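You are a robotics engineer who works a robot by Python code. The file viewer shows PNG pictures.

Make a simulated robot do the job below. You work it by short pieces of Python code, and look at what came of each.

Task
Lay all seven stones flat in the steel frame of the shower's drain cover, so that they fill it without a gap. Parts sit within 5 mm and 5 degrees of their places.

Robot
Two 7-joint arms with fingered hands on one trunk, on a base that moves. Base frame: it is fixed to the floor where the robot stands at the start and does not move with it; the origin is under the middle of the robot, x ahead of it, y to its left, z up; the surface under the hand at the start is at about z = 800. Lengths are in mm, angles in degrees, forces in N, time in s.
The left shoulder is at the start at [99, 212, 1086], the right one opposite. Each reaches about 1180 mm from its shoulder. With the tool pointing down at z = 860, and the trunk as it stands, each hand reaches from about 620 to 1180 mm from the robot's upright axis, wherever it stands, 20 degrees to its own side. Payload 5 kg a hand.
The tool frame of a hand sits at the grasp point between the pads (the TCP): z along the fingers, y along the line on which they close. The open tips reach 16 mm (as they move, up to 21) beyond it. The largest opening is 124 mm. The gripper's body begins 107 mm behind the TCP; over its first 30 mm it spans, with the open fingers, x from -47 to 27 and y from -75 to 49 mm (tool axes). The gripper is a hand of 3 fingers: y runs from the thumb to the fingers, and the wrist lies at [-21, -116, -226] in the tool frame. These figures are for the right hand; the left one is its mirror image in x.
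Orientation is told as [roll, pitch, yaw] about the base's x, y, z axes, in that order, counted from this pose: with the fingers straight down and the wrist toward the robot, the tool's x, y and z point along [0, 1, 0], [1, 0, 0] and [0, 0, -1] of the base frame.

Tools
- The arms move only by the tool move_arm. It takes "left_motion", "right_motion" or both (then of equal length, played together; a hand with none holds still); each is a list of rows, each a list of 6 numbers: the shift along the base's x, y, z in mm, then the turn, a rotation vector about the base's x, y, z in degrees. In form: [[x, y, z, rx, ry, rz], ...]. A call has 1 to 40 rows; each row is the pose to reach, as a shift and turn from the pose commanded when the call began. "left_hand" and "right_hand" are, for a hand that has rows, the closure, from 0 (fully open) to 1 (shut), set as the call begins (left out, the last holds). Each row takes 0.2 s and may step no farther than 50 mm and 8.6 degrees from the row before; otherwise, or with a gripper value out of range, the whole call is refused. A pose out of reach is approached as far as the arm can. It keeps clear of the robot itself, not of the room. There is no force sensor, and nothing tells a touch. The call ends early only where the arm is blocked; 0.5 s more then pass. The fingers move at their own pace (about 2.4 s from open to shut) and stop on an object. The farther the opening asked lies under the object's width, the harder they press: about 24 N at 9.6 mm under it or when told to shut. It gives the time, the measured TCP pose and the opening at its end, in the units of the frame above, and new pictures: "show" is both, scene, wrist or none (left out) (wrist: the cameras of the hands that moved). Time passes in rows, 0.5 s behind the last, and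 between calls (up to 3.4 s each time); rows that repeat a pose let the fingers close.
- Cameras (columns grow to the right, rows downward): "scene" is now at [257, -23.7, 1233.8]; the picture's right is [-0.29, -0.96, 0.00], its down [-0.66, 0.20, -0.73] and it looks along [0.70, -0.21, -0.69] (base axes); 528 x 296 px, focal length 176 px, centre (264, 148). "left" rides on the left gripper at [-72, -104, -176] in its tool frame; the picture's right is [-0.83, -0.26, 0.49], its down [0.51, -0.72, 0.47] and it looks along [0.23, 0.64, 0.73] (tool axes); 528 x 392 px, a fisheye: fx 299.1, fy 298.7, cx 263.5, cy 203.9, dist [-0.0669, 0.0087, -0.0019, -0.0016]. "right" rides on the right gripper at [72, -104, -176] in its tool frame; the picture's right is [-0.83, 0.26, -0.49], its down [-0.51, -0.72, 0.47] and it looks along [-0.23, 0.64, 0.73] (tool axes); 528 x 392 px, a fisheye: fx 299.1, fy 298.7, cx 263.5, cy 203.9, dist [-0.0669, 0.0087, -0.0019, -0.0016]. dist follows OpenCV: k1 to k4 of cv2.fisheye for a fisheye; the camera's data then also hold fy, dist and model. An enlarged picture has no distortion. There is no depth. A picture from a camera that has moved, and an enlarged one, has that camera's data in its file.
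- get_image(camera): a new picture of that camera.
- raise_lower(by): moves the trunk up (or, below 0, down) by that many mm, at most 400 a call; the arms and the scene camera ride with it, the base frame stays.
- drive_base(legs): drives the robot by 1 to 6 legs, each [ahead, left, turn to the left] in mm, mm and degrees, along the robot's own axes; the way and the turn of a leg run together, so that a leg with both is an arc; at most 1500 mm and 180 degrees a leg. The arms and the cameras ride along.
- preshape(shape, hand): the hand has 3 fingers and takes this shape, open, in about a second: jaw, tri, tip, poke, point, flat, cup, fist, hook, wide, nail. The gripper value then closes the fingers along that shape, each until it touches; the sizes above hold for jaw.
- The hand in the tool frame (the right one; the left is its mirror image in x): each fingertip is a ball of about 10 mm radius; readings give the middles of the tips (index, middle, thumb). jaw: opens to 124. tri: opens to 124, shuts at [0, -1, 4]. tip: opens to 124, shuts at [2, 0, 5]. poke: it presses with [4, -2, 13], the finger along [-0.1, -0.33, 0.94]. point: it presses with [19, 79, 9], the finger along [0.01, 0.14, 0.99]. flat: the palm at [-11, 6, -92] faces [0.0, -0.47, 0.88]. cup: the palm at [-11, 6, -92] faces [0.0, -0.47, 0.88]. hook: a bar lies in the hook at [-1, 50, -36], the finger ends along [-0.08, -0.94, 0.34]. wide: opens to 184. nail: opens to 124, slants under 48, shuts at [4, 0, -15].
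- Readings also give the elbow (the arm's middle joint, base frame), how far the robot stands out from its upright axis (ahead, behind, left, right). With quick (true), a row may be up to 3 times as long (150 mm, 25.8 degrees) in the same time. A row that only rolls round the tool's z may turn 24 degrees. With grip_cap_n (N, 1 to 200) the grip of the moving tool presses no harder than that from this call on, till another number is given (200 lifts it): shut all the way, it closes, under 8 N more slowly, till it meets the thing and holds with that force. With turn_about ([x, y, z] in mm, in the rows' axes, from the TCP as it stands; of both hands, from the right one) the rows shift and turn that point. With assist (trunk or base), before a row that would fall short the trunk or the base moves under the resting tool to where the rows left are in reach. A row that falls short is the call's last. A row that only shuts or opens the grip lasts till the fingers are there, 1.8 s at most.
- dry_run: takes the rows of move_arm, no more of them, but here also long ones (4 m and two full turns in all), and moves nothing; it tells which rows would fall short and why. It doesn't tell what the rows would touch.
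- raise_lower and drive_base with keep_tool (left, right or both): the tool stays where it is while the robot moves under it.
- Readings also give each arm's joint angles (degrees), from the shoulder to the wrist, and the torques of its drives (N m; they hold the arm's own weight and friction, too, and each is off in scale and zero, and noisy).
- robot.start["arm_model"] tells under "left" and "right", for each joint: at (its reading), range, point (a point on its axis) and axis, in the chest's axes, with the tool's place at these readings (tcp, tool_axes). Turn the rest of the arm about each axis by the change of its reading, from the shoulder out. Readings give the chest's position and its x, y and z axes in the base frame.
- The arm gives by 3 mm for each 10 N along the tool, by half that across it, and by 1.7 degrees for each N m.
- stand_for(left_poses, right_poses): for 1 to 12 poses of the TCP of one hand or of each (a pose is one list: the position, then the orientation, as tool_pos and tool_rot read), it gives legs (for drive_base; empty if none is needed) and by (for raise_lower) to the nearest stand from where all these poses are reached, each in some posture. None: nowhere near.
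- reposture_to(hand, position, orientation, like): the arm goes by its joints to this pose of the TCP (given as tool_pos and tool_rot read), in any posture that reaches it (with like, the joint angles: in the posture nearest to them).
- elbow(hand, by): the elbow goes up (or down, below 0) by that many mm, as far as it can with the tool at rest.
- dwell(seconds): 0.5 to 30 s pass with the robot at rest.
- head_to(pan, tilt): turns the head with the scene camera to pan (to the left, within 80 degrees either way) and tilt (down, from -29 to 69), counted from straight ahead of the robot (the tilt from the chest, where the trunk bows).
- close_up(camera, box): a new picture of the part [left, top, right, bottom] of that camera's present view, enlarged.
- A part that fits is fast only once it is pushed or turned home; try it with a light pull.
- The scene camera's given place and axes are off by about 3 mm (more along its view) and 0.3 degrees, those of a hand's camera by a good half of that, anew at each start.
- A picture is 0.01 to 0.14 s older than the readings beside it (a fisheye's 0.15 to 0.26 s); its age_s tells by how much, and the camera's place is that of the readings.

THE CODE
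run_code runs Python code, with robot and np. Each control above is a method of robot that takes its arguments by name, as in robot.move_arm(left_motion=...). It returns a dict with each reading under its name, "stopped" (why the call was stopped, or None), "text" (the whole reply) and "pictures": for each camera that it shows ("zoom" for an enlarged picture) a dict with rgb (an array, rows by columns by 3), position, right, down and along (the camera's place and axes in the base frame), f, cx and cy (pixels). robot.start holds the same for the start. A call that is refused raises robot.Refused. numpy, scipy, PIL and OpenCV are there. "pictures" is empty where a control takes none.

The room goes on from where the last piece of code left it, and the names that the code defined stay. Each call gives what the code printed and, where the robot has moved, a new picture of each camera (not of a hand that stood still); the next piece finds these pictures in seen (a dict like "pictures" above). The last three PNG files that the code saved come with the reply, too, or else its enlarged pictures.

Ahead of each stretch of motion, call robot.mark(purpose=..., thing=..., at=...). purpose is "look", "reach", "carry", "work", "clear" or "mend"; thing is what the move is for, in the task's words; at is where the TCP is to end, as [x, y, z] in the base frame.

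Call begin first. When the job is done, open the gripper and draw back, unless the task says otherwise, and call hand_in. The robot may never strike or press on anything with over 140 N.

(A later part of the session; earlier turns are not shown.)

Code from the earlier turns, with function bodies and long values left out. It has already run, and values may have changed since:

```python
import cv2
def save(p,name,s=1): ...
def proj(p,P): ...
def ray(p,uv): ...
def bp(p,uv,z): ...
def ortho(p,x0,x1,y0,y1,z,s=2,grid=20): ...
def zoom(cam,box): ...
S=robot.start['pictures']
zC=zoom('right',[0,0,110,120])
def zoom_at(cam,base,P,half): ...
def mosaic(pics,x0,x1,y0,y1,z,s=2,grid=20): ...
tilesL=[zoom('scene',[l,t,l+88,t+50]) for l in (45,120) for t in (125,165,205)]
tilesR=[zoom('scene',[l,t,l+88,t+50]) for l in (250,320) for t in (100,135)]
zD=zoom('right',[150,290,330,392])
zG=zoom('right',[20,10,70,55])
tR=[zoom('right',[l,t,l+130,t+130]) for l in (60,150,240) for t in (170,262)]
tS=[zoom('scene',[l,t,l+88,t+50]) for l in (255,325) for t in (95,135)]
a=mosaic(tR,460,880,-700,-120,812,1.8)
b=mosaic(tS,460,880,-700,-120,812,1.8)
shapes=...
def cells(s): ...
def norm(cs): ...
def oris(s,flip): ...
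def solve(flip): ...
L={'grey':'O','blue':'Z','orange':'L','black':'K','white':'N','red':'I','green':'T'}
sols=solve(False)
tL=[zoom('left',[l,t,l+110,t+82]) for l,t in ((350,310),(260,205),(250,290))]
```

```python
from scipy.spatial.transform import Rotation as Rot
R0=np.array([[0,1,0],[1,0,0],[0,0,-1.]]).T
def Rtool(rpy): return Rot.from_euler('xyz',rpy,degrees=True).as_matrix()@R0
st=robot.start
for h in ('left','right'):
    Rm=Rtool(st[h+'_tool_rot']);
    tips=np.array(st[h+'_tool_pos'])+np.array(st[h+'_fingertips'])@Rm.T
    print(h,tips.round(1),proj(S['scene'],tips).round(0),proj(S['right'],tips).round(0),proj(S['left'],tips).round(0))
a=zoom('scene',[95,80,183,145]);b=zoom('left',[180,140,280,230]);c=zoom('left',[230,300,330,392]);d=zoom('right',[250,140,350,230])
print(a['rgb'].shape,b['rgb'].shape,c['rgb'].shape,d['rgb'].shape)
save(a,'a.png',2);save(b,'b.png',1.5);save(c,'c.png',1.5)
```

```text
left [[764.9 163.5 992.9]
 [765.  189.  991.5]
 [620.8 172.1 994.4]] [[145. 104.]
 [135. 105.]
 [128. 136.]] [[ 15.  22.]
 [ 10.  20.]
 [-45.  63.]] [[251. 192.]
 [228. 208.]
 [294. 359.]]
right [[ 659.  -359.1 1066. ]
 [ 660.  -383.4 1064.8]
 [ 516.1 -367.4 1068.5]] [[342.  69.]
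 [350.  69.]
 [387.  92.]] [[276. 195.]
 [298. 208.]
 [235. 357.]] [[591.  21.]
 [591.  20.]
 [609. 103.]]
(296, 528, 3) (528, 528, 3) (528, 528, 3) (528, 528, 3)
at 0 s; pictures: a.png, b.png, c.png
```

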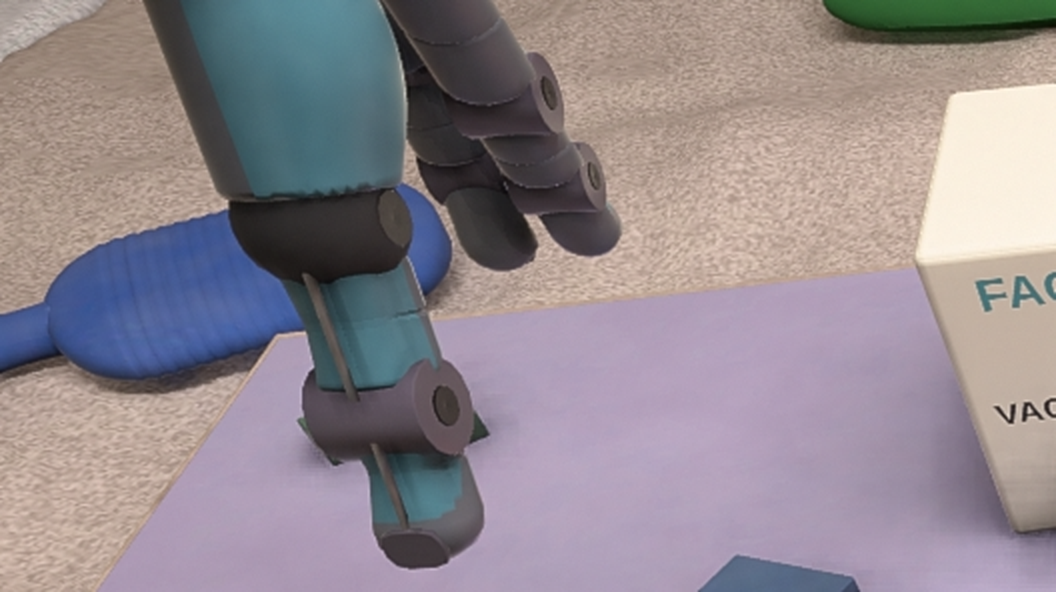

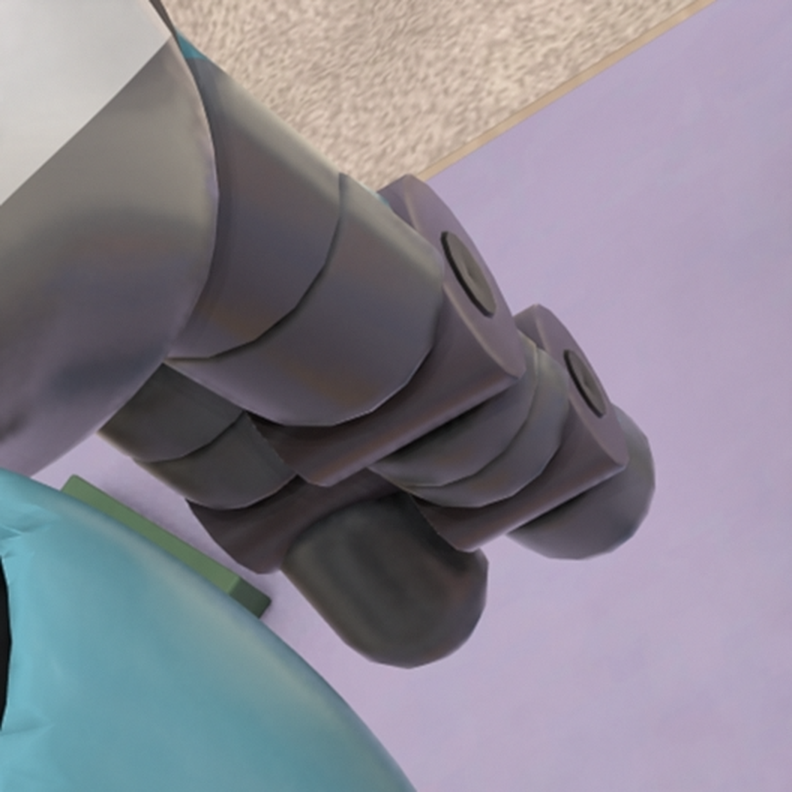

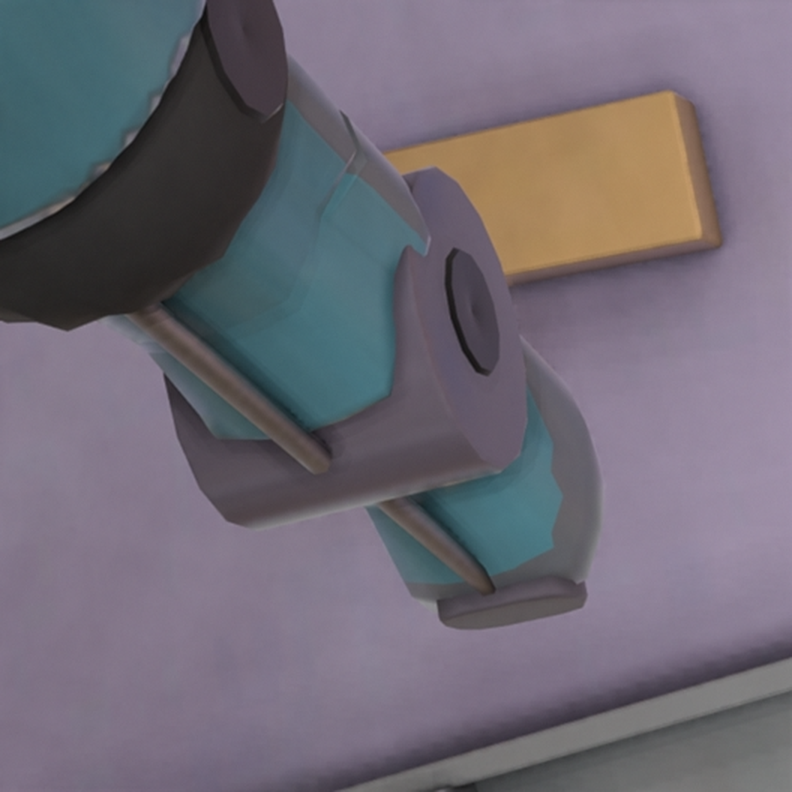

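```python
from scipy.optimize import least_squares
AM=robot.start['arm_model']
def fk(h,q,chest=None,full=False):
    m=AM[h];Rm=np.eye(3);t=np.zeros(3);pts=[]
    for i in range(7):
        a=np.array(m['axis'][i]);a=a/np.linalg.norm(a);p=np.array(m['point'][i])
        pts.append(Rm@p+t)
        th=np.radians(q[i]-m['at'][i]);K=np.array([[0,-a[2],a[1]],[a[2],0,-a[0]],[-a[1],a[0],0]])
        Ri=np.eye(3)+np.sin(th)*K+(1-np.cos(th))*K@K
        t=Rm@(p-Ri@p)+t;Rm=Rm@Ri
    P=Rm@np.array(m['tcp'])+t;Rt=Rm@np.array(m['tool_axes']).T
    cp,ca=chest if chest is not None else CH
    C=np.array(ca).T
    if full: return cp+C@P,C@Rt,np.array([cp+C@p for p in pts])
    return cp+C@P,C@Rt
CH=(np.array(st['chest position']),np.array(st['chest axes']))
print(fk('left',AM['left']['at'],full=True));print(fk('right',AM['right']['at'],full=True))
def ik(h,P,Rm,q0,chest=None,w=0.02):
    rg=np.array(AM[h]['range']);q0=np.clip(q0,rg[:,0]+.01,rg[:,1]-.01)
    def f(q):
        p,r=fk(h,q,chest)
        return np.r_[p-P,Rot.from_matrix(r@Rm.T).as_rotvec()*300,w*(q-q0)]
    s=least_squares(f,q0,bounds=(rg[:,0],rg[:,1]),max_nfev=40)
    return s.x,np.linalg.norm(s.fun[:6])
def scan(h,P,chest=None,q0=None):
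    out={}
    q00=np.array(AM[h]['at']) if q0 is None else q0
    for sg in (1,-1):
        q=q00
        for y in range(0,181,15):
            q,e=ik(h,np.array(P,float),Rtool([0,0,sg*y]),q,chest)
            out[sg*y]=(e,q)
    return out
for h,P in [('left',(565,240,825)),('left',(690,235,825)),('left',(1000,360,825)),('right',(565,240,825)),('right',(680,-197,825)),('right',(535,-425,825))]:
    o=scan(h,P);print(h,P,[y for y in sorted(o) if o[y][0]<1.5])
```

```text
(array([693.45312, 172.4    , 995.6189 ]), array([[-4.19220000e-04,  1.00003824e+00, -2.79480000e-04],
       [ 1.00000000e+00,  4.00000000e-04, -1.00000000e-04],
       [-6.52200000e-05, -2.79480000e-04, -1.00003824e+00]]), array([[  98.148  ,  128.     , 1085.7    ],
       [  98.148  ,  211.8    , 1085.7    ],
       [ 196.33998,  299.8    , 1029.05728],
       [ 450.83108,  490.     ,  917.1548 ],
       [ 514.83038,  401.9    , 1014.0582 ],
       [ 577.71902,  193.7    , 1221.13602],
       [ 610.80726,  193.7    , 1177.26436]]))
(array([ 587.21486, -367.5    , 1070.40288]), array([[-7.88740000e-04,  1.00004754e+00,  5.80700000e-04],
       [ 1.00000000e+00,  8.00000000e-04, -9.00000000e-04],
       [-9.09880000e-04,  5.80700000e-04, -1.00004754e+00]]), array([[  98.148  , -127.9    , 1085.7    ],
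       [  98.148  , -211.6    , 1085.7    ],
       [ 136.87832, -347.3    , 1059.37984],
       [ 255.07148, -660.3    , 1020.44726],
       [ 341.24608, -589.8    , 1114.64632],
       [ 471.28202, -388.7    , 1295.81752],
       [ 504.451  , -388.8    , 1251.88686]]))
left (565, 240, 825) [-180, -165, -150, -135, -120, -105, -90, -75, -60, -45, -30, -15, 0, 30, 45, 60, 75, 90]
left (690, 235, 825) [-180, -165, -150, -135, -120, -105, -90, -75, -60, -45, -30, -15, 0, 15, 30, 45, 60, 75, 90, 105, 120]
left (1000, 360, 825) [-60, -45, -30, -15, 0, 15, 30, 45, 60, 75, 90, 105]
right (565, 240, 825) [-180, -165, -150, -135, -120, -105, -90, -75, -60, -45, -30, -15, 0, 15, 30, 45, 60, 75, 120, 135, 150, 165]
right (680, -197, 825) [-180, -165, -150, -135, -120, -105, -90, -75, -60, -45, -30, -15, 0, 15, 30, 45]
right (535, -425, 825) [-180, -165, -150, -135, -120, -105, -90, -75, -60, -45, -30, -15, 0, 15, 45, 60, 75, 90]
at 0 s; pictures: none, as the robot has not moved
```

```python
from scipy.ndimage import map_coordinates, gaussian_filter
PITCH=27.7;GAP=1.5
def outline(name,p=None,g=None):
    # local axes: X up the picture (-row), Y left (-col); origin = centre of mass
    p=p or PITCH; g=GAP if g is None else g
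    cs=cells(shapes[name]);S_=set(cs);E={}
    for r,c in cs:
        if (r-1,c) not in S_:E[(r,c+1)]=(r,c)
        if (r,c-1) not in S_:E[(r,c)]=(r+1,c)
        if (r+1,c) not in S_:E[(r+1,c)]=(r+1,c+1)
        if (r,c+1) not in S_:E[(r+1,c+1)]=(r,c+1)
    v0=min(E);V=[v0]
    while E[V[-1]]!=v0:V.append(E[V[-1]])
    com=np.mean(cs,0)+.5
    V=-(np.array(V,float)-com)*p
    out=[]
    for i in range(len(V)):
        a=V[i]-V[i-1];b=V[(i+1)%len(V)]-V[i];a/=np.linalg.norm(a);b/=np.linalg.norm(b)
        if abs(a@b)>.5: continue
        out.append(V[i]+g/2*(np.array([-a[1],a[0]])+np.array([-b[1],b[0]])))
    return np.array(out)
def R2(a): a=np.radians(a);return np.array([[np.cos(a),-np.sin(a)],[np.sin(a),np.cos(a)]])
def place(V,pose,z): 
    W=V@R2(pose[2]).T+np.array(pose[:2]);return np.c_[W,np.full(len(W),z)]
def segs(W): return [(W[i],W[(i+1)%len(W)]) for i in range(len(W))]
def edge_pts(p,sg,rng=2.0,step=2.0,end=2.5,minmag=4,sig=0.9):
    # returns (segment index, pixel, strength); rng in mm
    im=gaussian_filter(p['rgb'].astype(float),(sig,sig,0));H,W=im.shape[:2];out=[]
    for i,(a,b) in enumerate(sg):
        Ln=np.linalg.norm(b-a);d=(b-a)/Ln;n=np.array([d[1],-d[0],0])
        for t in np.arange(end,Ln-end+.01,step):
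            P=a+d*t;ss=np.linspace(-rng,rng,int(rng*20)+1)
            uv=proj(p,P+ss[:,None]*n)
            if uv.min()<2 or uv[:,0].max()>W-3 or uv[:,1].max()>H-3: continue
            pr=np.stack([map_coordinates(im[...,k],[uv[:,1],uv[:,0]],order=1) for k in range(3)],-1)
            g=np.linalg.norm(np.gradient(gaussian_filter(pr,(2,0),mode='nearest'),axis=0),axis=1)*10
            j=np.argmax(g)
            if 1<j<len(ss)-2 and g[j]>minmag: out.append((i,uv[j],g[j]))
    return out
def resid(p,sg,pts):
    if not pts: return np.zeros(0)
    I=np.array([q[0] for q in pts]);uv=np.array([q[1] for q in pts])
    A=np.array([s[0] for s in sg])[I];B=np.array([s[1] for s in sg])[I]
    D=ray(p,uv);N=np.cross(B-A,D);N/=np.linalg.norm(N,axis=1)[:,None]
    return ((p['position']-A)*N).sum(1)
def fit(pics,model,x0,rngs=(4,2,1.2),prior=None,**kw):
    x=np.array(x0,float)
    for rg in rngs:
        pts=[edge_pts(p,model(x),rg,**kw) for p in pics]
        def f(v):
            r=np.concatenate([resid(p,model(v),q) for p,q in zip(pics,pts)])
            return r if prior is None else np.r_[r,(v-np.array(x0))*np.array(prior)]
        s=least_squares(f,x,loss='cauchy',f_scale=0.35);x=s.x
    return x,len(s.fun),float(np.median(abs(s.fun)))
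def draw(p,sg,s=2,col=(255,0,0),im=None):
    if im is None: im=cv2.resize(p['rgb'],None,fx=s,fy=s,interpolation=cv2.INTER_CUBIC)
    for a,b in sg:
        uv=(proj(p,a+(b-a)*np.linspace(0,1,12)[:,None])+.5)*s-.5
        if np.abs(uv).max()<1e4: cv2.polylines(im,[(uv*16).astype(np.int32)],False,col,1,cv2.LINE_AA,4)
    return im
def guess(name,corner,ang):
    V=outline(name);return np.r_[np.array(corner)-R2(ang)@V[0],ang]
init={'grey':guess('grey',(829,342),-1),'blue':guess('blue',(829,194.5),-30.4),'orange':guess('orange',(714.5,266),-12.3),
 'red':guess('red',(529,-384),24.4),'white':guess('white',(602,-493),16.3),'green':guess('green',(1040,368),-56.7),'black':guess('black',(721,-215),-2.8)}
pose={}
tL2=tL
for n in init:
    for lab,pics in (('scene',tilesL+tS),('right',tR+[zC]),('left',tL)):
        try:
            x,k,m=fit(pics,lambda v:segs(place(outline(n,v[3],v[4]),v,812)),np.r_[init[n],27.7,1.5],prior=[0,0,0,.3,.3])
            if k>30: print(n,lab,x.round(2),k,round(m,2)); pose[n,lab]=x
        except Exception as e: pass
def frame_model(v,z=813):
    Lh,Wh,w=v[3]/2,v[4]/2,v[5]
    I=np.array([[Wh,Lh],[-Wh,Lh],[-Wh,-Lh],[Wh,-Lh]]);O=I+np.sign(I)*w
    return segs(place(I,v,z))+segs(place(O,v,z))
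x,k,m=fit(tilesL,frame_model,[565.3,242.7,-3.63,279.3,84.7,3.6],rngs=(1.5,1));print('frame',x.round(2),k,m);FR0=x
save(draw(tilesL[2],frame_model(x)),'a.png');save(draw(tilesL[4],frame_model(x)),'b.png')
save(draw(tilesL[3],segs(place(outline('blue',*pose['blue','scene'][3:]),pose['blue','scene'],812))),'c.png')
```

```text
grey scene [802.04 316.09  -1.61  27.98   1.37] 160 0.07
grey right [803.23 319.61  -1.    28.18   1.29] 109 0.13
blue scene [785.69 173.77 -31.08  27.87   1.39] 125 0.08
blue right [ 7.8694e+02  1.7639e+02 -3.0830e+01  2.8200e+01  5.7000e-01] 129 0.25
blue left [784.89 173.83 -30.88  28.15   1.6 ] 125 0.06
orange scene [688.18 236.59 -12.25  27.93   1.36] 256 0.08
orange right [688.62 238.72 -12.25  28.16   1.71] 129 0.14
orange left [ 6.8586e+02  2.3457e+02 -1.1850e+01  2.6430e+01 -1.6000e-01] 99 0.06
red scene [ 533.78 -427.45   25.11   26.94   -1.53] 107 0.12
red right [ 535.59 -426.51   25.26   28.36    2.19] 139 0.07
white scene [ 595.35 -554.77   16.6    28.03    1.5 ] 242 0.04
white right [ 598.5  -556.67   17.24   28.43    1.79] 189 0.17
green right [994.21 362.11 -56.86  28.06   1.79] 123 0.13
black scene [ 681.67 -197.85   -3.18   27.77    1.19] 205 0.12
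black right [ 681.14 -199.47   -2.7    26.93   -4.3 ] 159 0.16
frame [565.29 242.41  -3.69 279.8   84.82   3.75] 823 0.08817959511156914
at 0 s; pictures: a.png, b.png, c.png
```

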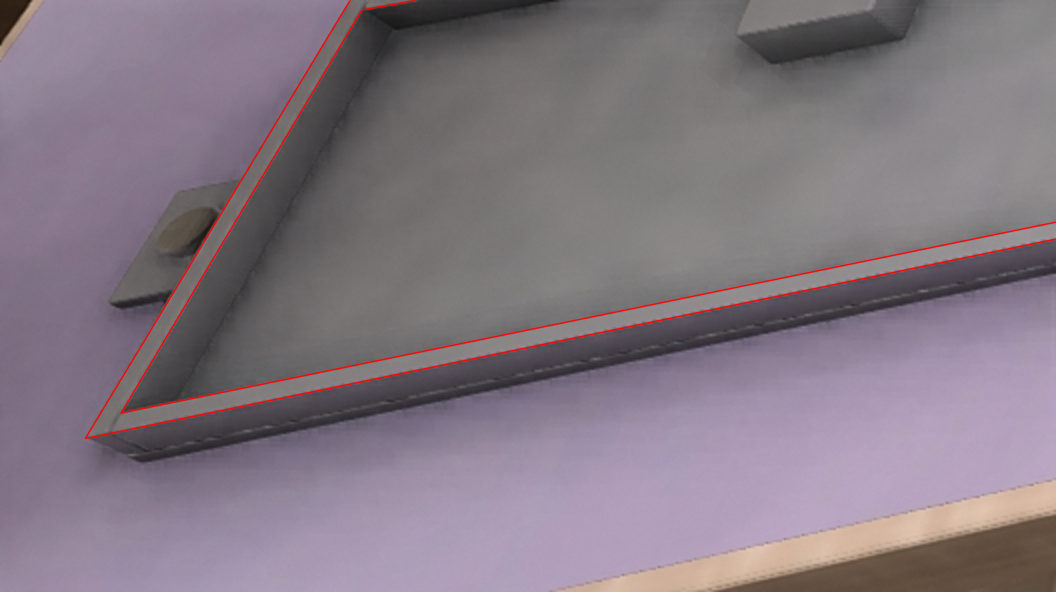

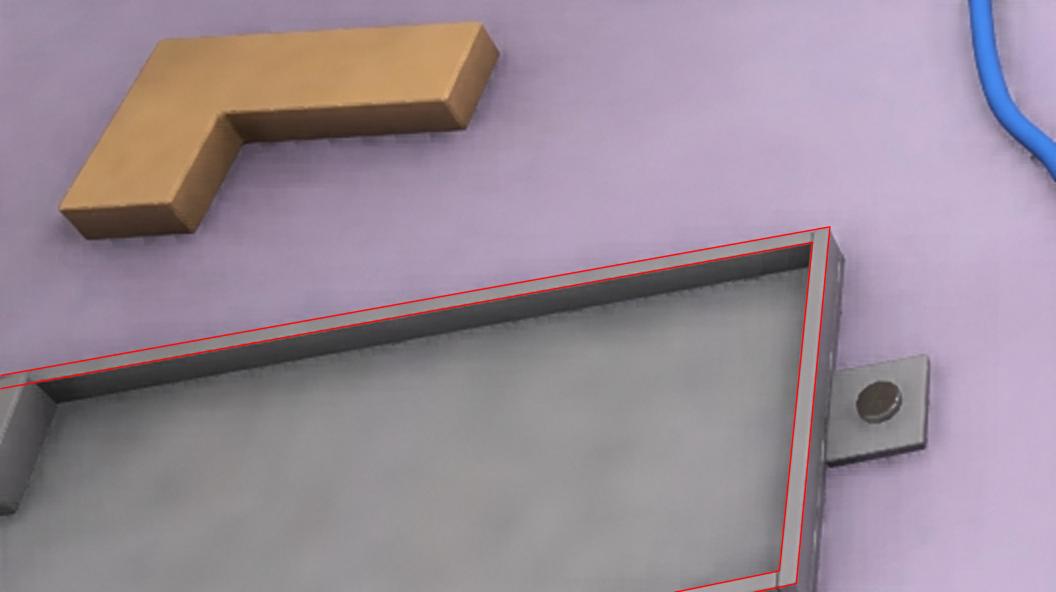

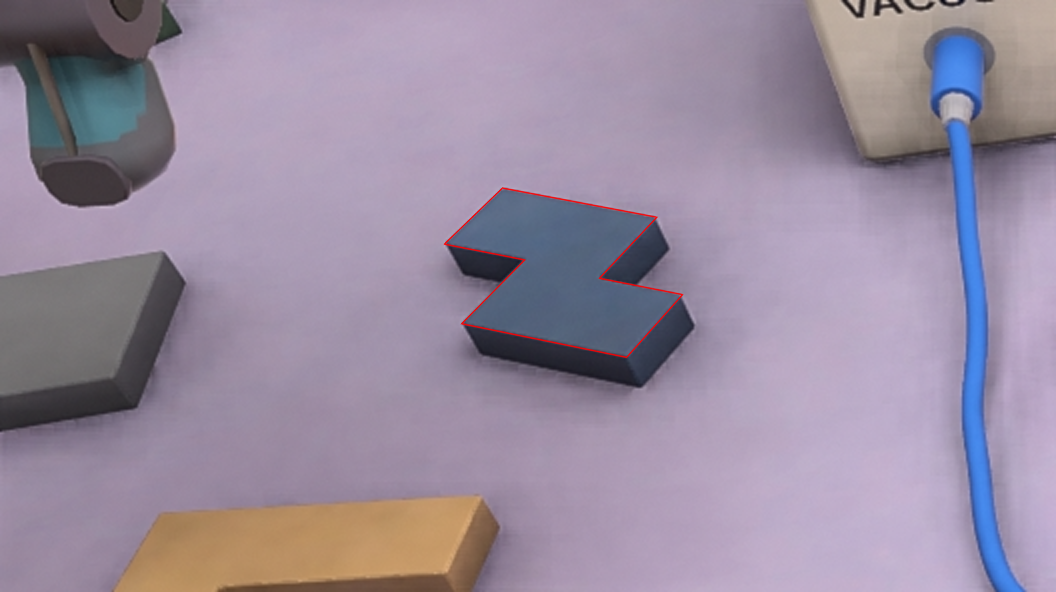

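```python
np.set_printoptions(suppress=True,precision=2,linewidth=150)
PITCH=27.9;GAP=1.35
sol=sols[0]
P0={n:(pose[n,'scene'][:3] if (n,'scene') in pose else pose[n,'right'][:3]).copy() for n in shapes}
P0['green']+=[-1,-3,0]
def inframe(n):
    q,k=sol[n];com=np.mean(q,0)
    return np.array([(1-com[0])*PITCH,(4.5-com[1])*PITCH,k[1]])
def compose(a,b): return np.r_[np.array(a[:2])+R2(a[2])@np.array(b[:2]),a[2]+b[2]]
def inv(a): return np.r_[-(R2(-a[2])@np.array(a[:2])),-a[2]]
def wrap(a): return (a+180)%360-180
def loc(n,r,c): # local xy of a (row, col) point of the shape
    com=np.mean(cells(shapes[n]),0);return np.array([(com[0]-r)*PITCH,(com[1]-c)*PITCH])
# grips: TCP xy in the stone's frame, hand yaw relative to the stone
G={'green':np.r_[loc('green',.5,1),0],'blue':np.r_[loc('blue',.5,.9),0],'grey':np.r_[loc('grey',.5,.5),0],
   'orange':np.r_[loc('orange',.2,1),90],'white':np.r_[loc('white',0,.55),0],'red':np.r_[loc('red',0,.25),0],'black':np.r_[loc('black',1,1),-90]}
for n in G:
    a=compose(P0[n],G[n]);b=compose(compose(FR0[:3],inframe(n)),G[n]);b[2]=wrap(b[2]);print(n,a,b)
cmd={h:(np.array(st[h+'_tool_pos'],float),Rtool(st[h+'_tool_rot'])) for h in ('left','right')}
def row(h,P,Rm): return np.r_[np.array(P)-cmd[h][0],Rot.from_matrix(Rm@cmd[h][1].T).as_rotvec(degrees=True)].round(3).tolist()
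def dry(h,wps):
    r=robot.dry_run(**{h+'_motion':[row(h,w[:3],Rtool([0,0,w[3]])) for w in wps]});print(h,r['text'][:900]);return r
r=dry('left',[(990,365,880,-57),(990,365,824,-57),(990,365,880,-57),(557,131,880,-94),(557,131,828,-94)])
print(r.keys())
dry('left',[(690,236,880,78),(690,236,824,78),(690,236,880,78),(600,250,880,0),(545,290,880,-94),(545,290,828,-94)])
dry('left',[(681,-198,880,-93),(681,-198,824,-93),(681,-198,880,-93),(565,228,880,-4),(565,228,828,-4)])
dry('right',[(598,-524,880,17),(598,-524,824,17),(598,-440,824,17),(598,-440,880,17),(600,350,880,-4),(600,350,828,-4)])
dry('right',[(525,-408,880,25),(525,-408,824,25),(500,-355,824,25),(500,-355,880,25),(590,190,880,-4),(590,190,828,-4)])
dry('right',[(681,-198,880,87),(681,-198,824,87),(681,-198,880,87),(565,228,880,-4),(565,228,828,-4)])
dry('right',[(681,-198,880,-93),(681,-198,824,-93),(681,-198,880,-93),(565,228,880,-4),(565,228,828,-4)])
```

```text
green [989.4  364.95 -56.86] [558.1  131.04 -93.69]
blue [787.13 176.16 -31.08] [547.05 176.48  -3.69]
grey [802.04 316.09  -1.61] [558.56 354.67  -3.69]
orange [688.06 229.48  77.75] [545.71 285.61 -93.69]
white [ 597.68 -523.51   16.6 ] [600.23 350.58  -3.69]
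red [ 524.9  -408.5    25.11] [589.98 191.88  -3.69]
black [ 681.67 -197.85  -93.18] [564.39 228.48  -3.69]
left every row is in reach
left fingertips at the last pose, as now bent (base frame): [[544.0, 61.0, 823.0], [569.0, 59.0, 822.0], [563.0, 203.0, 825.0]]
dict_keys(['stopped', 'text', 'every row is in reach', 'left fingertips at the last pose, as now bent (base frame)', 'pictures'])
left every row is in reach
left fingertips at the last pose, as now bent (base frame): [[532.0, 220.0, 823.0], [557.0, 218.0, 822.0], [551.0, 362.0, 825.0]]
left every row is in reach
left fingertips at the last pose, as now bent (base frame): [[636.0, 214.0, 823.0], [638.0, 239.0, 822.0], [494.0, 233.0, 825.0]]
right right hand would fall short: row 1, 2, 5, 6 (row 1: joint 7 at its end (1 is at the shoulder); short by 24.0 mm and 2.0 degrees; the last pose is in reach with the trunk moved by 150.0 mm; with assist the robot looks for a place from which the rows are in reach)
right fingertips at the last pose, as now bent (base frame): [[672.0, 354.0, 825.0], [671.0, 329.0, 824.0], [528.0, 355.0, 826.0]]
right right hand would fall short: row 5, 6 (row 5: joint 4 at its end (1 is at the shoulder); short by 515.0 mm and 28.0 degrees; another posture of the arm reaches the last pose; with assist the robot looks for a place from which the rows are in reach)
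right fingertips at the last pose, as now bent (base frame): [[662.0, 194.0, 825.0], [661.0, 169.0, 824.0], [518.0, 195.0, 826.0]]
right right hand would fall short: row 1, 2, 3, 4 (row 1: joint 7 at its end (1 is at the shoulder); short by 146.0 mm and 47.0 degrees; another posture of the arm reaches the last pose; with assist the robot looks for a place from which the rows are in reach)
right fingertips at the last pose, as now bent (base frame): [[637.0, 232.0, 825.0], [636.0, 207.0, 824.0], [493.0, 233.0, 826.0]]
right right hand would fall short: row 4, 5 (row 4: the arm would meet the other arm; short by 139.0 mm and 28.0 degrees; another posture of the arm reaches the last pose; with assist the robot looks for a place from which the rows are in reach)
right fingertips at the last pose, as now bent (base frame): [[637.0, 232.0, 825.0], [636.0, 207.0, 824.0], [493.0, 233.0, 826.0]]
at 0 s; pictures: scene
```

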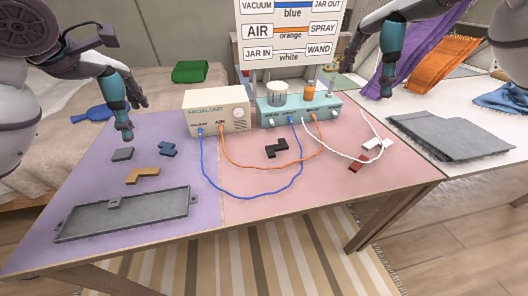

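```python
def sols_all(h,P,yaw,chest=None,n=60,seed=0):
    rs=np.random.RandomState(seed);rg=np.array(AM[h]['range']);out=[]
    for i in range(n):
        q,e=ik(h,np.array(P,float),Rtool([0,0,yaw]),rs.uniform(rg[:,0],rg[:,1]),chest,w=0.003)
        if e<1: out.append(q)
    return out
def best(h,P,yaw,chest=None,n=40):
    rg=np.array(AM[h]['range']);res={}
    for q in sols_all(h,P,yaw,chest,n):
        m=np.min(np.minimum(q-rg[:,0],rg[:,1]-q));el=fk(h,q,chest,True)[2][3]
        k=int(np.sign(q[5]))
        if el[2]>850 and (k not in res or m>res[k][0]):res[k]=(round(m),q.round(0),el.round(0))
    return res
import time;t=time.time()
for dx,dz in ((0,0),(0,150),(-120,0)):
    ch=(CH[0]+[dx,0,dz],CH[1]);print('---',dx,dz)
    for P,y in (((598,-524,824),17),((525,-408,824),25),((500,-355,880),25),((600,-100,880),5),((590,190,828),-4),((600,350,828),-4)):
        print(P,best('right',P,y,ch,25))
print(time.time()-t)
```

```text
--- 0 0
(598, -524, 824) {-1: (27, array([ 44., 112., -30., 117., 101., -25.,   1.]), array([ 107., -663., 1249.])), 1: (16, array([147.,  -7., 113., 117., 111.,  85.,  51.]), array([ 551., -183., 1241.]))}
(525, -408, 824) {-1: (10, array([ 30., 132., -28., 134.,  54.,  -2.,  54.]), array([ 164., -576., 1390.])), 1: (10, array([  30.,  133.,  -28.,  134., -133.,    2., -119.]), array([ 166., -575., 1392.]))}
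(500, -355, 880) {-1: (3, array([ 35., 140., -26., 141.,  58.,  -2.,  58.]), array([ 138., -529., 1443.])), 1: (2, array([  78.,  105.,  -44.,  142.,  -98.,   45., -158.]), array([  50., -680., 1179.]))}
(600, -100, 880) {-1: (6, array([  91.,   42.,  -48.,  138.,   46., -107.,   64.]), array([ 417., -514.,  894.])), 1: (6, array([ 119.,   52.,  -79.,  138., -125.,   90., -101.]), array([ 420., -566., 1054.]))}
(590, 190, 828) {-1: (0, array([ 107.,    8.,  -78.,  117.,   38., -115.,   95.]), array([ 552., -242.,  933.])), 1: (27, array([ 141.,    6., -107.,  117., -117.,   86.,  -61.]), array([ 563., -231., 1202.]))}
(600, 350, 828) {-1: (5, array([ 111.,  -10.,  -82.,   96.,   38., -110.,   96.]), array([548., -93., 969.])), 1: (11, array([ 142.,  -12., -107.,   96., -111.,   83.,  -64.]), array([ 543.,  -76., 1204.]))}
--- 0 150
(598, -524, 824) {-1: (31, array([ 29.,  41.,  25., 113.,  57., -80., -18.]), array([  86., -535.,  881.])), 1: (27, array([   8.,  115.,  -17.,  113., -137.,    4., -122.]), array([ 219., -650., 1390.]))}
(525, -408, 824) {-1: (15, array([ 21.,  36.,  24., 129.,  56., -83., -15.]), array([  28., -506.,  863.])), 1: (15, array([  39.,   99.,  -37.,  129., -128.,   24., -146.]), array([ 125., -687., 1293.]))}
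(500, -355, 880) {-1: (5, array([ 20.,  41.,  22., 139.,  57., -85.,  -3.]), array([  35., -537.,  888.])), 1: (5, array([  70.,   98.,  -59.,  139., -126.,   35., -146.]), array([  94., -690., 1275.]))}
(600, -100, 880) {-1: (9, array([ 65.,  38., -42., 135.,  23., -99.,  52.]), array([ 313., -487.,  907.])), 1: (9, array([ 125.,   50., -109.,  135., -143.,   75.,  -88.]), array([ 431., -556., 1218.]))}
(590, 190, 828) {-1: (8, array([  91.,   10.,  -82.,  113.,   20., -107.,   90.]), array([ 493., -257.,  966.])), 1: (21, array([ 116.,    8., -104.,  113., -140.,   94.,  -67.]), array([ 567., -248., 1139.]))}
(600, 350, 828) {1: (10, array([ 125.,  -13., -112.,   91., -126.,   84.,  -62.]), array([ 556.,  -69., 1215.])), -1: (8, array([  72.,  -15.,  -65.,   91.,   -9., -107.,   66.]), array([377., -56., 878.]))}
--- -120 0
(598, -524, 824) {-1: (42, array([ 56.,  68.,  -7., 102.,  74., -70.,  -2.]), array([  74., -654.,  927.])), 1: (20, array([  8., 127.,  -7., 102., -33.,  14., 149.]), array([ 145., -594., 1323.]))}
(525, -408, 824) {-1: (24, array([  6.,  98.,  21., 120.,  84., -42.,  12.]), array([  47., -684., 1137.])), 1: (12, array([ 13., 133., -10., 120., -45.,   5., 160.]), array([ 136., -564., 1370.]))}
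(500, -355, 880) {-1: (17, array([  6.,  98.,  30., 127.,  82., -50.,  21.]), array([  47., -683., 1141.])), 1: (12, array([  22.,  132.,   -7.,  127.,  -81.,   12., -160.]), array([  92., -569., 1384.]))}
(600, -100, 880) {-1: (23, array([114.,  47., -73., 121.,  53., -86.,  66.]), array([ 326., -536., 1023.])), 1: (23, array([ 129.,   48.,  -90.,  121., -123.,   77., -108.]), array([ 324., -544., 1100.]))}
(590, 190, 828) {-1: (9, array([ 105.,    8.,  -72.,  103.,   33., -106.,   81.]), array([ 429., -245.,  925.])), 1: (32, array([ 138.,    9., -106.,  103., -119.,   80.,  -76.]), array([ 448., -249., 1174.]))}
(600, 350, 828) {-1: (9, array([  99.,  -14.,  -65.,   81.,   18., -106.,   72.]), array([393., -66., 893.])), 1: (14, array([ 119.,   -9.,  -87.,   81., -134.,   95.,  -89.]), array([ 443., -104., 1033.]))}
90.74514842033386
at 0 s; pictures: none, as the robot has not moved
```

```python
from scipy.spatial.transform import Slerp
cp={h:np.r_[np.array(st[h+'_tool_pos'],float),0.] for h in ('left','right')}   # commanded x,y,z,yaw
def path(start,wps,vmax=38,wmax=7,blend=30,minrows=2):
    W=np.array([start]+[np.array(w,float) for w in wps]);sc=np.array([1,1,1,vmax/wmax])
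    pts=[W[0]]
    for i in range(1,len(W)-1):
        a=W[i-1]-W[i];b=W[i+1]-W[i];la=np.linalg.norm(a*sc);lb=np.linalg.norm(b*sc)
        A=W[i]+a/la*min(blend,la/2);B=W[i]+b/lb*min(blend,lb/2)
        for t in np.linspace(0,1,9): pts.append((1-t)**2*A+2*t*(1-t)*W[i]+t*t*B)
    pts.append(W[-1]);pts=np.array(pts);d=np.diff(pts,axis=0)
    s=np.r_[0,np.cumsum(np.maximum(np.linalg.norm(d[:,:3],axis=1)/vmax,abs(d[:,3])/wmax)+1e-9)]
    T=s[-1];ra=min(2.5,max(np.sqrt(T*2.5),1));N=max(minrows,int(np.ceil(T+ra)))
    u=(np.arange(N)+.5);v=np.minimum(1,np.minimum(u/ra,(N-u)/ra));sv=np.cumsum(v)/v.sum()*T
    return np.stack([np.interp(sv,s,pts[:,k]) for k in range(4)],1)
def rows_of(h,Pp):
    return [np.r_[p[:3]-cp[h][:3],0,0,wrap(p[3]-cp[h][3])].round(3).tolist() for p in Pp]
last={}
def report(r,hs):
    global last;last=r
    for h in hs: print(h,'pos',r[h+'_tool_pos'],'rot',r[h+'_tool_rot'],'w',r[h+'_grip_width'],'tips',r[h+'_fingertips'],'\n  q',r[h+'_joint angles'],'elbow',r[h+'_elbow'],'cmd',cp[h])
    print('t',r['time_s'],'stopped',r['stopped'],'chest',r['chest position'])
def go(h,wps,grip=None,hold=0,dryrun=False,other=None,kw={},**pk):
    Pp=path(cp[h],wps,**pk) if wps else np.array([cp[h]])
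    Pp=np.array(list(Pp)+[Pp[-1]]*hold);M={h:Pp};a=dict(kw)
    if other:
        o='left' if h=='right' else 'right';M[o]=path(cp[o],other[0],**pk);n=max(len(v) for v in M.values())
        M={k:np.array(list(v)+[v[-1]]*(n-len(v))) for k,v in M.items()}
        if len(other)>1 and not dryrun:a[o+'_hand']=other[1]
    for k,v in M.items(): a[k+'_motion']=rows_of(k,v)
    if dryrun:
        r=robot.dry_run(**{k:v for k,v in a.items() if k.endswith('motion')});print(len(Pp),'rows:',r['text'].split('\n')[0][:500]);return r
    if grip is not None:a[h+'_hand']=float(grip)
    r=robot.move_arm(**a)
    for k,v in M.items():
        if r['stopped'] is None: cp[k]=v[-1].copy()
        else: cp[k]=np.r_[r[k+'_tool_pos'],r[k+'_tool_rot'][2]]
    report(r,M)
    if r['stopped'] is not None: print(r['text'][:700])
    return r
def cl(w): return 1-w/124
a=compose(P0['green'],G['green'])
wp=[(a[0]-12,a[1]-8,900,a[2]+2),(a[0],a[1],855,a[2])]
r=go('left',wp,dryrun=True)
if r['every row is in reach']:
    robot.mark(purpose='reach',thing='green T stone',at=[a[0],a[1],823])
    r=go('left',wp,grip=cl(70));print(r['text'])
```

```text
13 rows: every row is in reach
at 0 s; pictures: scene
```

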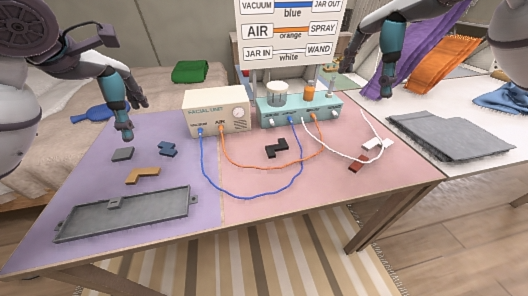

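```python
def ok(r): return 'every row is in reach' in r['text']
robot.mark(purpose='reach',thing='green T stone',at=[a[0],a[1],823])
r=go('left',wp,grip=cl(70));print(r['text'])
```

```text
left pos [990.2, 364.9, 852.9] rot [0.1, 0.2, -56.9] w 69.2 tips [[-7.9, 44.7, 5.6], [15.2, 45.0, 4.9], [0.0, -45.8, 4.2]] 
  q [108.8, 30.0, -36.0, 41.8, 75.9, -84.9, -56.0] elbow [513.8, 432.0, 985.6] cmd [989.4  364.95 855.   -56.86]
t 3.1 stopped None chest [82.0, -0.1, 1097.8]
time_s: 3.1
left_tool_pos: [990.2, 364.9, 852.9]
left_tool_rot: [0.1, 0.2, -56.9]
left_grip_width: 69.2
left_shape: jaw
left_fingertips: [[-7.9, 44.7, 5.6], [15.2, 45.0, 4.9], [0.0, -45.8, 4.2]]
left_joint angles: [108.8, 30.0, -36.0, 41.8, 75.9, -84.9, -56.0]
left_joint torques: [49.27, 4.72, 12.13, 9.48, 1.02, 0.87, 0.02]
left_elbow: [513.8, 432.0, 985.6]
right_tool_pos: [588.1, -367.5, 1070.2]
right_tool_rot: [0.0, 0.1, 0.0]
right_grip_width: 123.7
right_shape: jaw
right_fingertips: [[8.2, 71.0, 4.2], [-16.1, 72.0, 5.4], [-0.1, -71.9, 1.9]]
right_joint angles: [91.9, 71.0, -17.7, 128.8, -103.0, 102.7, -136.7]
right_joint torques: [22.75, 14.39, 10.88, -3.58, -1.0, -1.15, 0.12]
right_elbow: [255.1, -659.2, 1020.3]
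left joints allow a turn about the tool's z of: [10.0, -170.0]
trunk travel left (down, up): [-275.0, 288.0]
robot x, y, heading: [-1.8, -1.8, -0.1]
stands out: [1061.0, 297.0, 568.0, 755.0]
chest position: [82.0, -0.1, 1097.8]
chest axes: [[0.8075, 0.0001, -0.5899], [0.0, 1.0, 0.0002], [0.5899, -0.0002, 0.8075]]
head pan, tilt: [-16.6, 43.3]
at 3 s; pictures: scene, left
```

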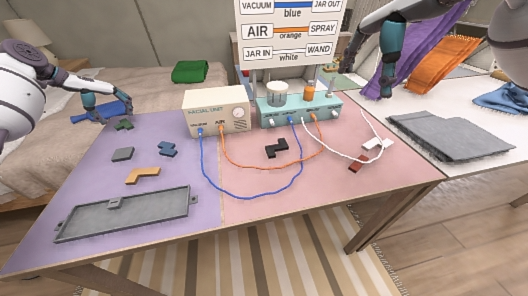

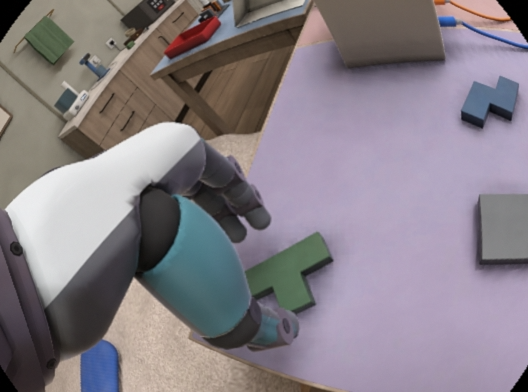

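```python
def zbox(cam,Pts,pad=8,base=None):
    base=base or robot.get_image(camera=cam)['pictures'][cam]
    uv=proj(base,np.array(Pts));H,W=base['rgb'].shape[:2]
    l,t=np.floor(uv.min(0)-pad);r_,b=np.ceil(uv.max(0)+pad)
    return zoom(cam,[int(max(l,0)),int(max(t,0)),int(min(r_,W)),int(min(b,H))])
def stone_sg(n,v,z): return segs(place(outline(n),v,z))
def stone3(n,v,z,p):
    # top outline + those bottom edges that face the camera
    T=place(outline(n),v,z);B=T-[0,0,12];sg=segs(T)
    return sg
zl=zbox('left',place(outline('green'),P0['green'],812),14);zs=zbox('scene',place(outline('green'),P0['green'],812),14)
for lab,p in (('left',zl),('scene',zs)):
    x,k,m=fit([p],lambda v:stone_sg('green',v,812),P0['green']);print(lab,x,k,m)
    if lab=='left':xl=x
    else: xs=x
x,k,m=fit([zl],lambda v:stone_sg('green',v,v[3]),np.r_[xl,812],rngs=(1.2,1));print('left,z',x,k,m)
x,k,m=fit([zl,zs],lambda v:stone_sg('green',v,v[3]),np.r_[xl,812],rngs=(2.5,1.5));print('both,z',x,k,m)
save(draw(zl,stone_sg('green',xl,812)),'a.png');save(draw(zs,stone_sg('green',xs,812)),'b.png')
tp=np.array(r['left_tool_pos'])+np.array(r['left_fingertips'])@Rtool(r['left_tool_rot']).T
zr=zoom('right',[0,0,70,70]);save(zr,'c.png',2);print(tp,proj(zr,tp)*2,proj(zl,tp)*2,proj(zs,tp)*2)
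```

```text
left [992.   356.75 -56.98] 107 0.16098252120826828
scene [991.41 356.35 -56.8 ] 120 0.110632513219457
left,z [992.72 356.37 -57.02 810.65] 108 0.1567587008347502
both,z [992.21 356.68 -56.91 811.58] 230 0.14781734997843188
[[1007.99  323.16  847.13]
 [1027.51  335.52  847.87]
 [ 965.19  403.28  848.86]] [[669.62 765.41]
 [677.9  749.8 ]
 [462.36 671.95]] [[299.55  23.56]
 [111.42 128.68]
 [501.58 939.18]] [[631.79 145.64]
 [598.16 114.03]
 [238.59 274.34]]
at 3 s; pictures: a.png, b.png, c.png
```

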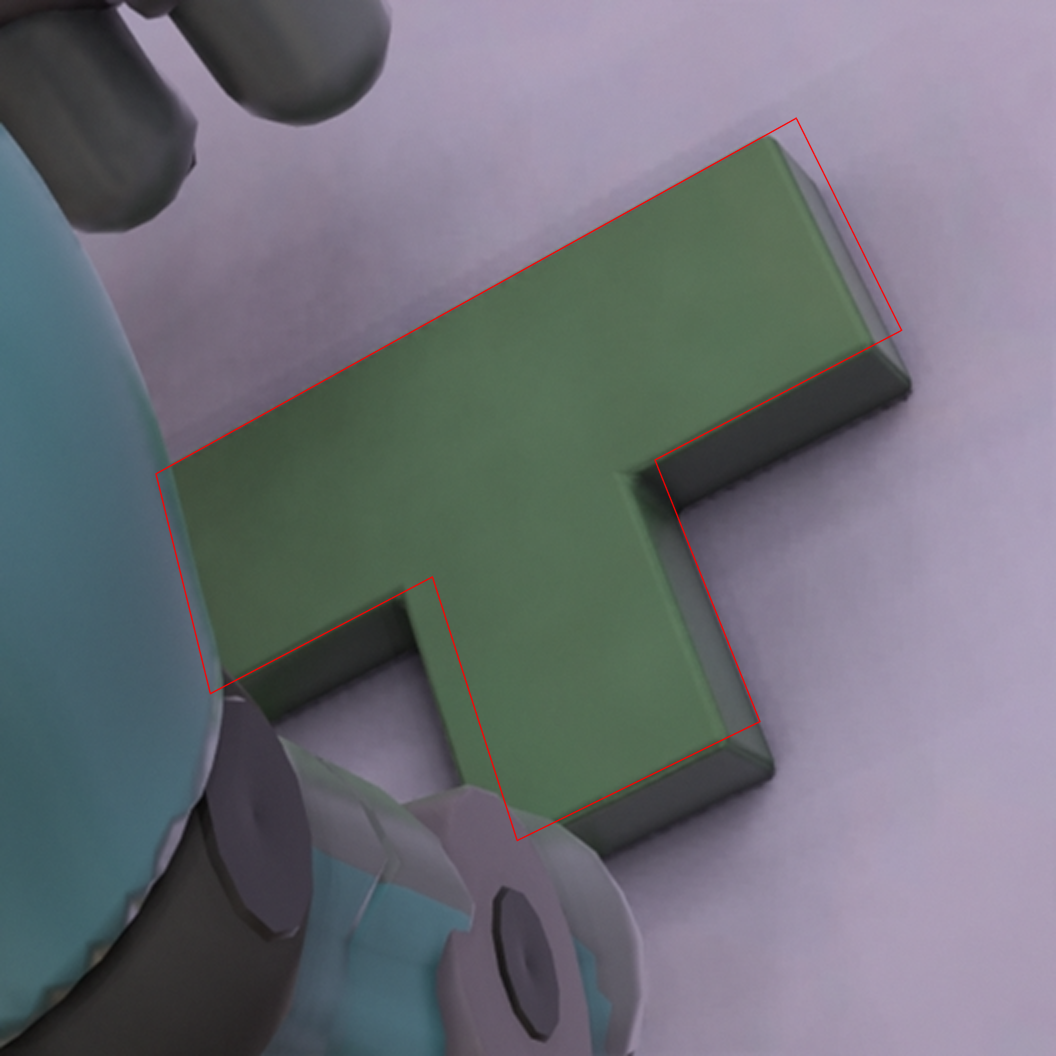

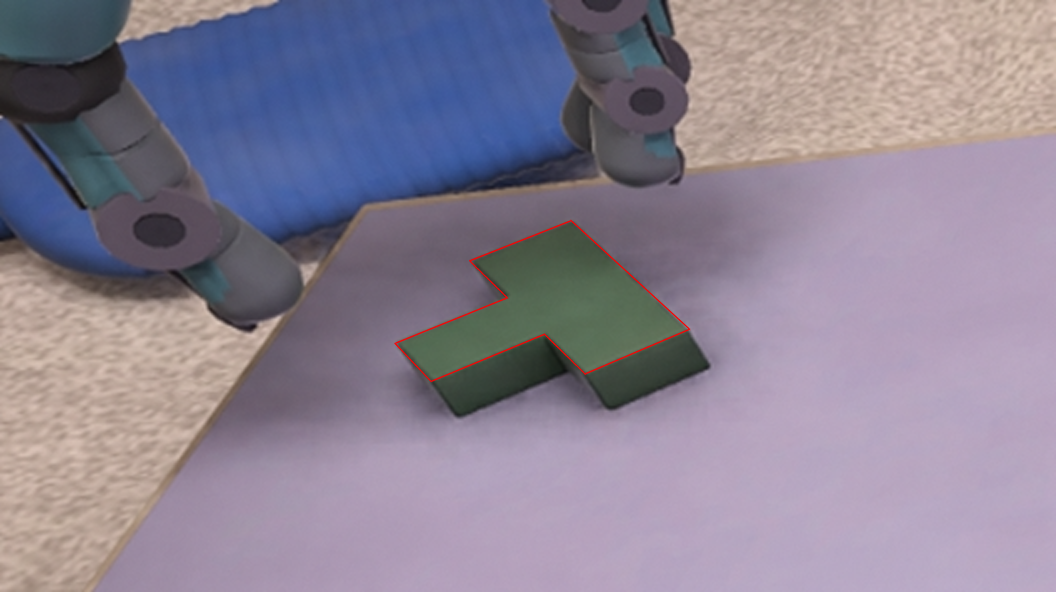

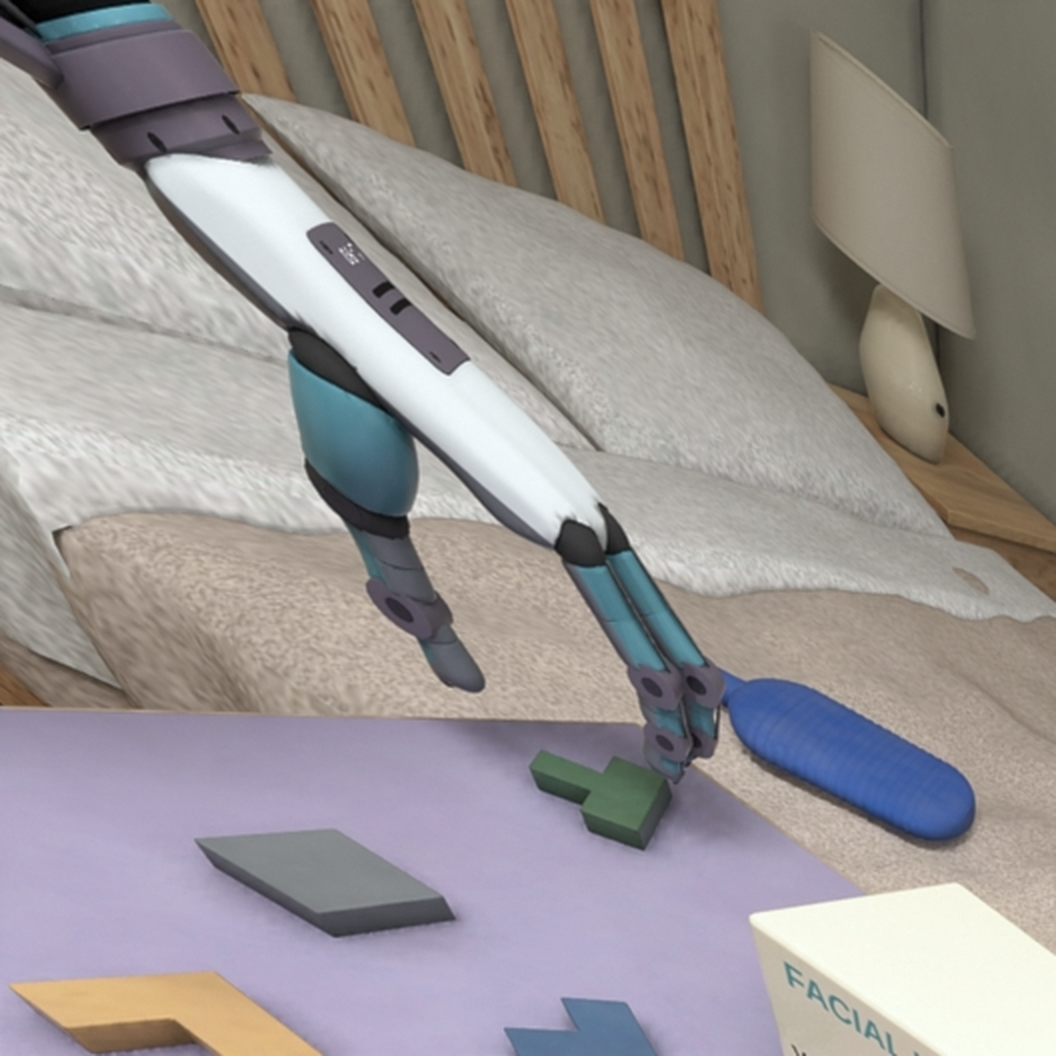

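```python
from matplotlib.path import Path as _P
```

```text
Traceback (most recent call last):
  File "code14", line 2, in <module>
    from matplotlib.path import Path as _P
ModuleNotFoundError: No module named 'matplotlib'
at 3 s; pictures: none, as the robot has not moved
```

```python
def inside(poly,pt): return cv2.pointPolygonTest(np.asarray(poly,np.float32),(float(pt[0]),float(pt[1])),False)>0
def vis_parts(n,v,z,cam):
    # list of (edge index, t0, t1) for visible lower edges
    T=place(outline(n),v,z);out=[]
    for i in range(len(T)):
        a=T[i]-[0,0,12];b=T[(i+1)%len(T)]-[0,0,12];d=b-a;nrm=np.array([d[1],-d[0],0])
        if nrm@(cam-a)<=0: continue
        ts=np.linspace(0,1,21);okk=[]
        for t in ts:
            P=a+d*t+nrm/np.linalg.norm(nrm)*.05;dd=(cam-P)/(cam-P)[2]
            okk.append(not any(inside(T[:,:2],(P+dd*h)[:2]) for h in (3,6,9,12)))
        okk=np.array(okk)
        if okk.sum()>4: out.append((i,ts[okk].min(),ts[okk].max()))
    return out
def pose3(n,v,z,tilt=(0,0)):
    V=outline(n);Rm=Rot.from_rotvec([tilt[0],tilt[1],0],degrees=True).as_matrix()@Rot.from_euler('z',v[2],degrees=True).as_matrix()
    T=np.c_[V,np.zeros(len(V))]@Rm.T+[v[0],v[1],z];return T,T-12*Rm[:,2]
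def full_sg(n,v,z,parts,tilt=(0,0)):
    T,B=pose3(n,v,z,tilt);sg=segs(T)
    for i,t0,t1 in parts:
        a=B[i];b=B[(i+1)%len(B)];sg.append((a+(b-a)*t0,a+(b-a)*t1))
    return sg
def coarse(p,mk,x0,rng=5,arng=2,step=.5):
    im=gaussian_filter(p['rgb'].astype(float),(1.5,1.5,0));gy,gx=np.gradient(im,axis=(0,1));H,W=im.shape[:2];bst=(-1,None)
    offs=np.array([(dx,dy,0) for dx in np.arange(-rng,rng+.01,step) for dy in np.arange(-rng,rng+.01,step)])
    for da in np.arange(-arng,arng+.01,.5):
        x=np.array(x0,float);x[2]+=da;Ps=[];Ns=[]
        for a,b in mk(x):
            Ln=np.linalg.norm(b-a);t=np.arange(1.5,Ln-1,2)/Ln
            if len(t)==0: continue
            e=proj(p,b)-proj(p,a);e/=np.linalg.norm(e)+1e-9
            Ps.append(a+(b-a)*t[:,None]);Ns.append(np.tile([e[1],-e[0]],(len(t),1)))
        Ps=np.concatenate(Ps);Ns=np.concatenate(Ns)
        uv=proj(p,Ps[None]+offs[:,None]);m=(uv[...,0]>0)&(uv[...,0]<W-1)&(uv[...,1]>0)&(uv[...,1]<H-1)
        u=np.clip(np.round(uv[...,0]),0,W-1).astype(int);w=np.clip(np.round(uv[...,1]),0,H-1).astype(int)
        g=np.linalg.norm(gx[w,u]*Ns[None,:,0,None]+gy[w,u]*Ns[None,:,1,None],axis=-1)
        sc=(np.sqrt(np.minimum(g,12))*m).sum(1);j=sc.argmax()
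        if sc[j]>bst[0]: x[:2]+=offs[j,:2];bst=(sc[j],x)
    return bst[1]
def fit_stone(p,n,x0,z,rng=5,arng=2,freez=False):
    parts=vis_parts(n,x0,z,p['position']);mk=lambda v:full_sg(n,v,z,parts)
    x=coarse(p,mk,x0,rng,arng) if rng else np.array(x0,float)
    if freez:
        x,k,m=fit([p],lambda v:full_sg(n,v,v[3],parts),np.r_[x,z],rngs=(1.2,.9,.8));return x,k,round(m,2),full_sg(n,x,x[3],parts)
    x,k,m=fit([p],mk,x,rngs=(1.1,.8));return x,k,round(m,2),mk(x)
xl,k,m,sg=fit_stone(zl,'green',P0['green'],812);print(xl,k,m);save(draw(zl,sg),'a.png')
print(fit_stone(zl,'green',xl,812,0,freez=True)[:3])
xs,k,m,sg=fit_stone(zs,'green',P0['green'],812);print(xs,k,m)
for z in (810,814): print(z,fit_stone(zl,'green',xl,z,2,0)[0],fit_stone(zs,'green',xs,z,4,0)[0])
```

```text
[994.46 358.45 -57.38] 161 0.21
(array([992.43, 360.02, -56.88, 816.21]), 160, 0.14)
[991.16 356.17 -56.64] 166 0.18
810 [995.33 357.78 -57.72] [994.63 357.86 -56.77]
814 [993.51 359.23 -57.09] [987.72 354.47 -56.61]
at 3 s; pictures: a.png
```

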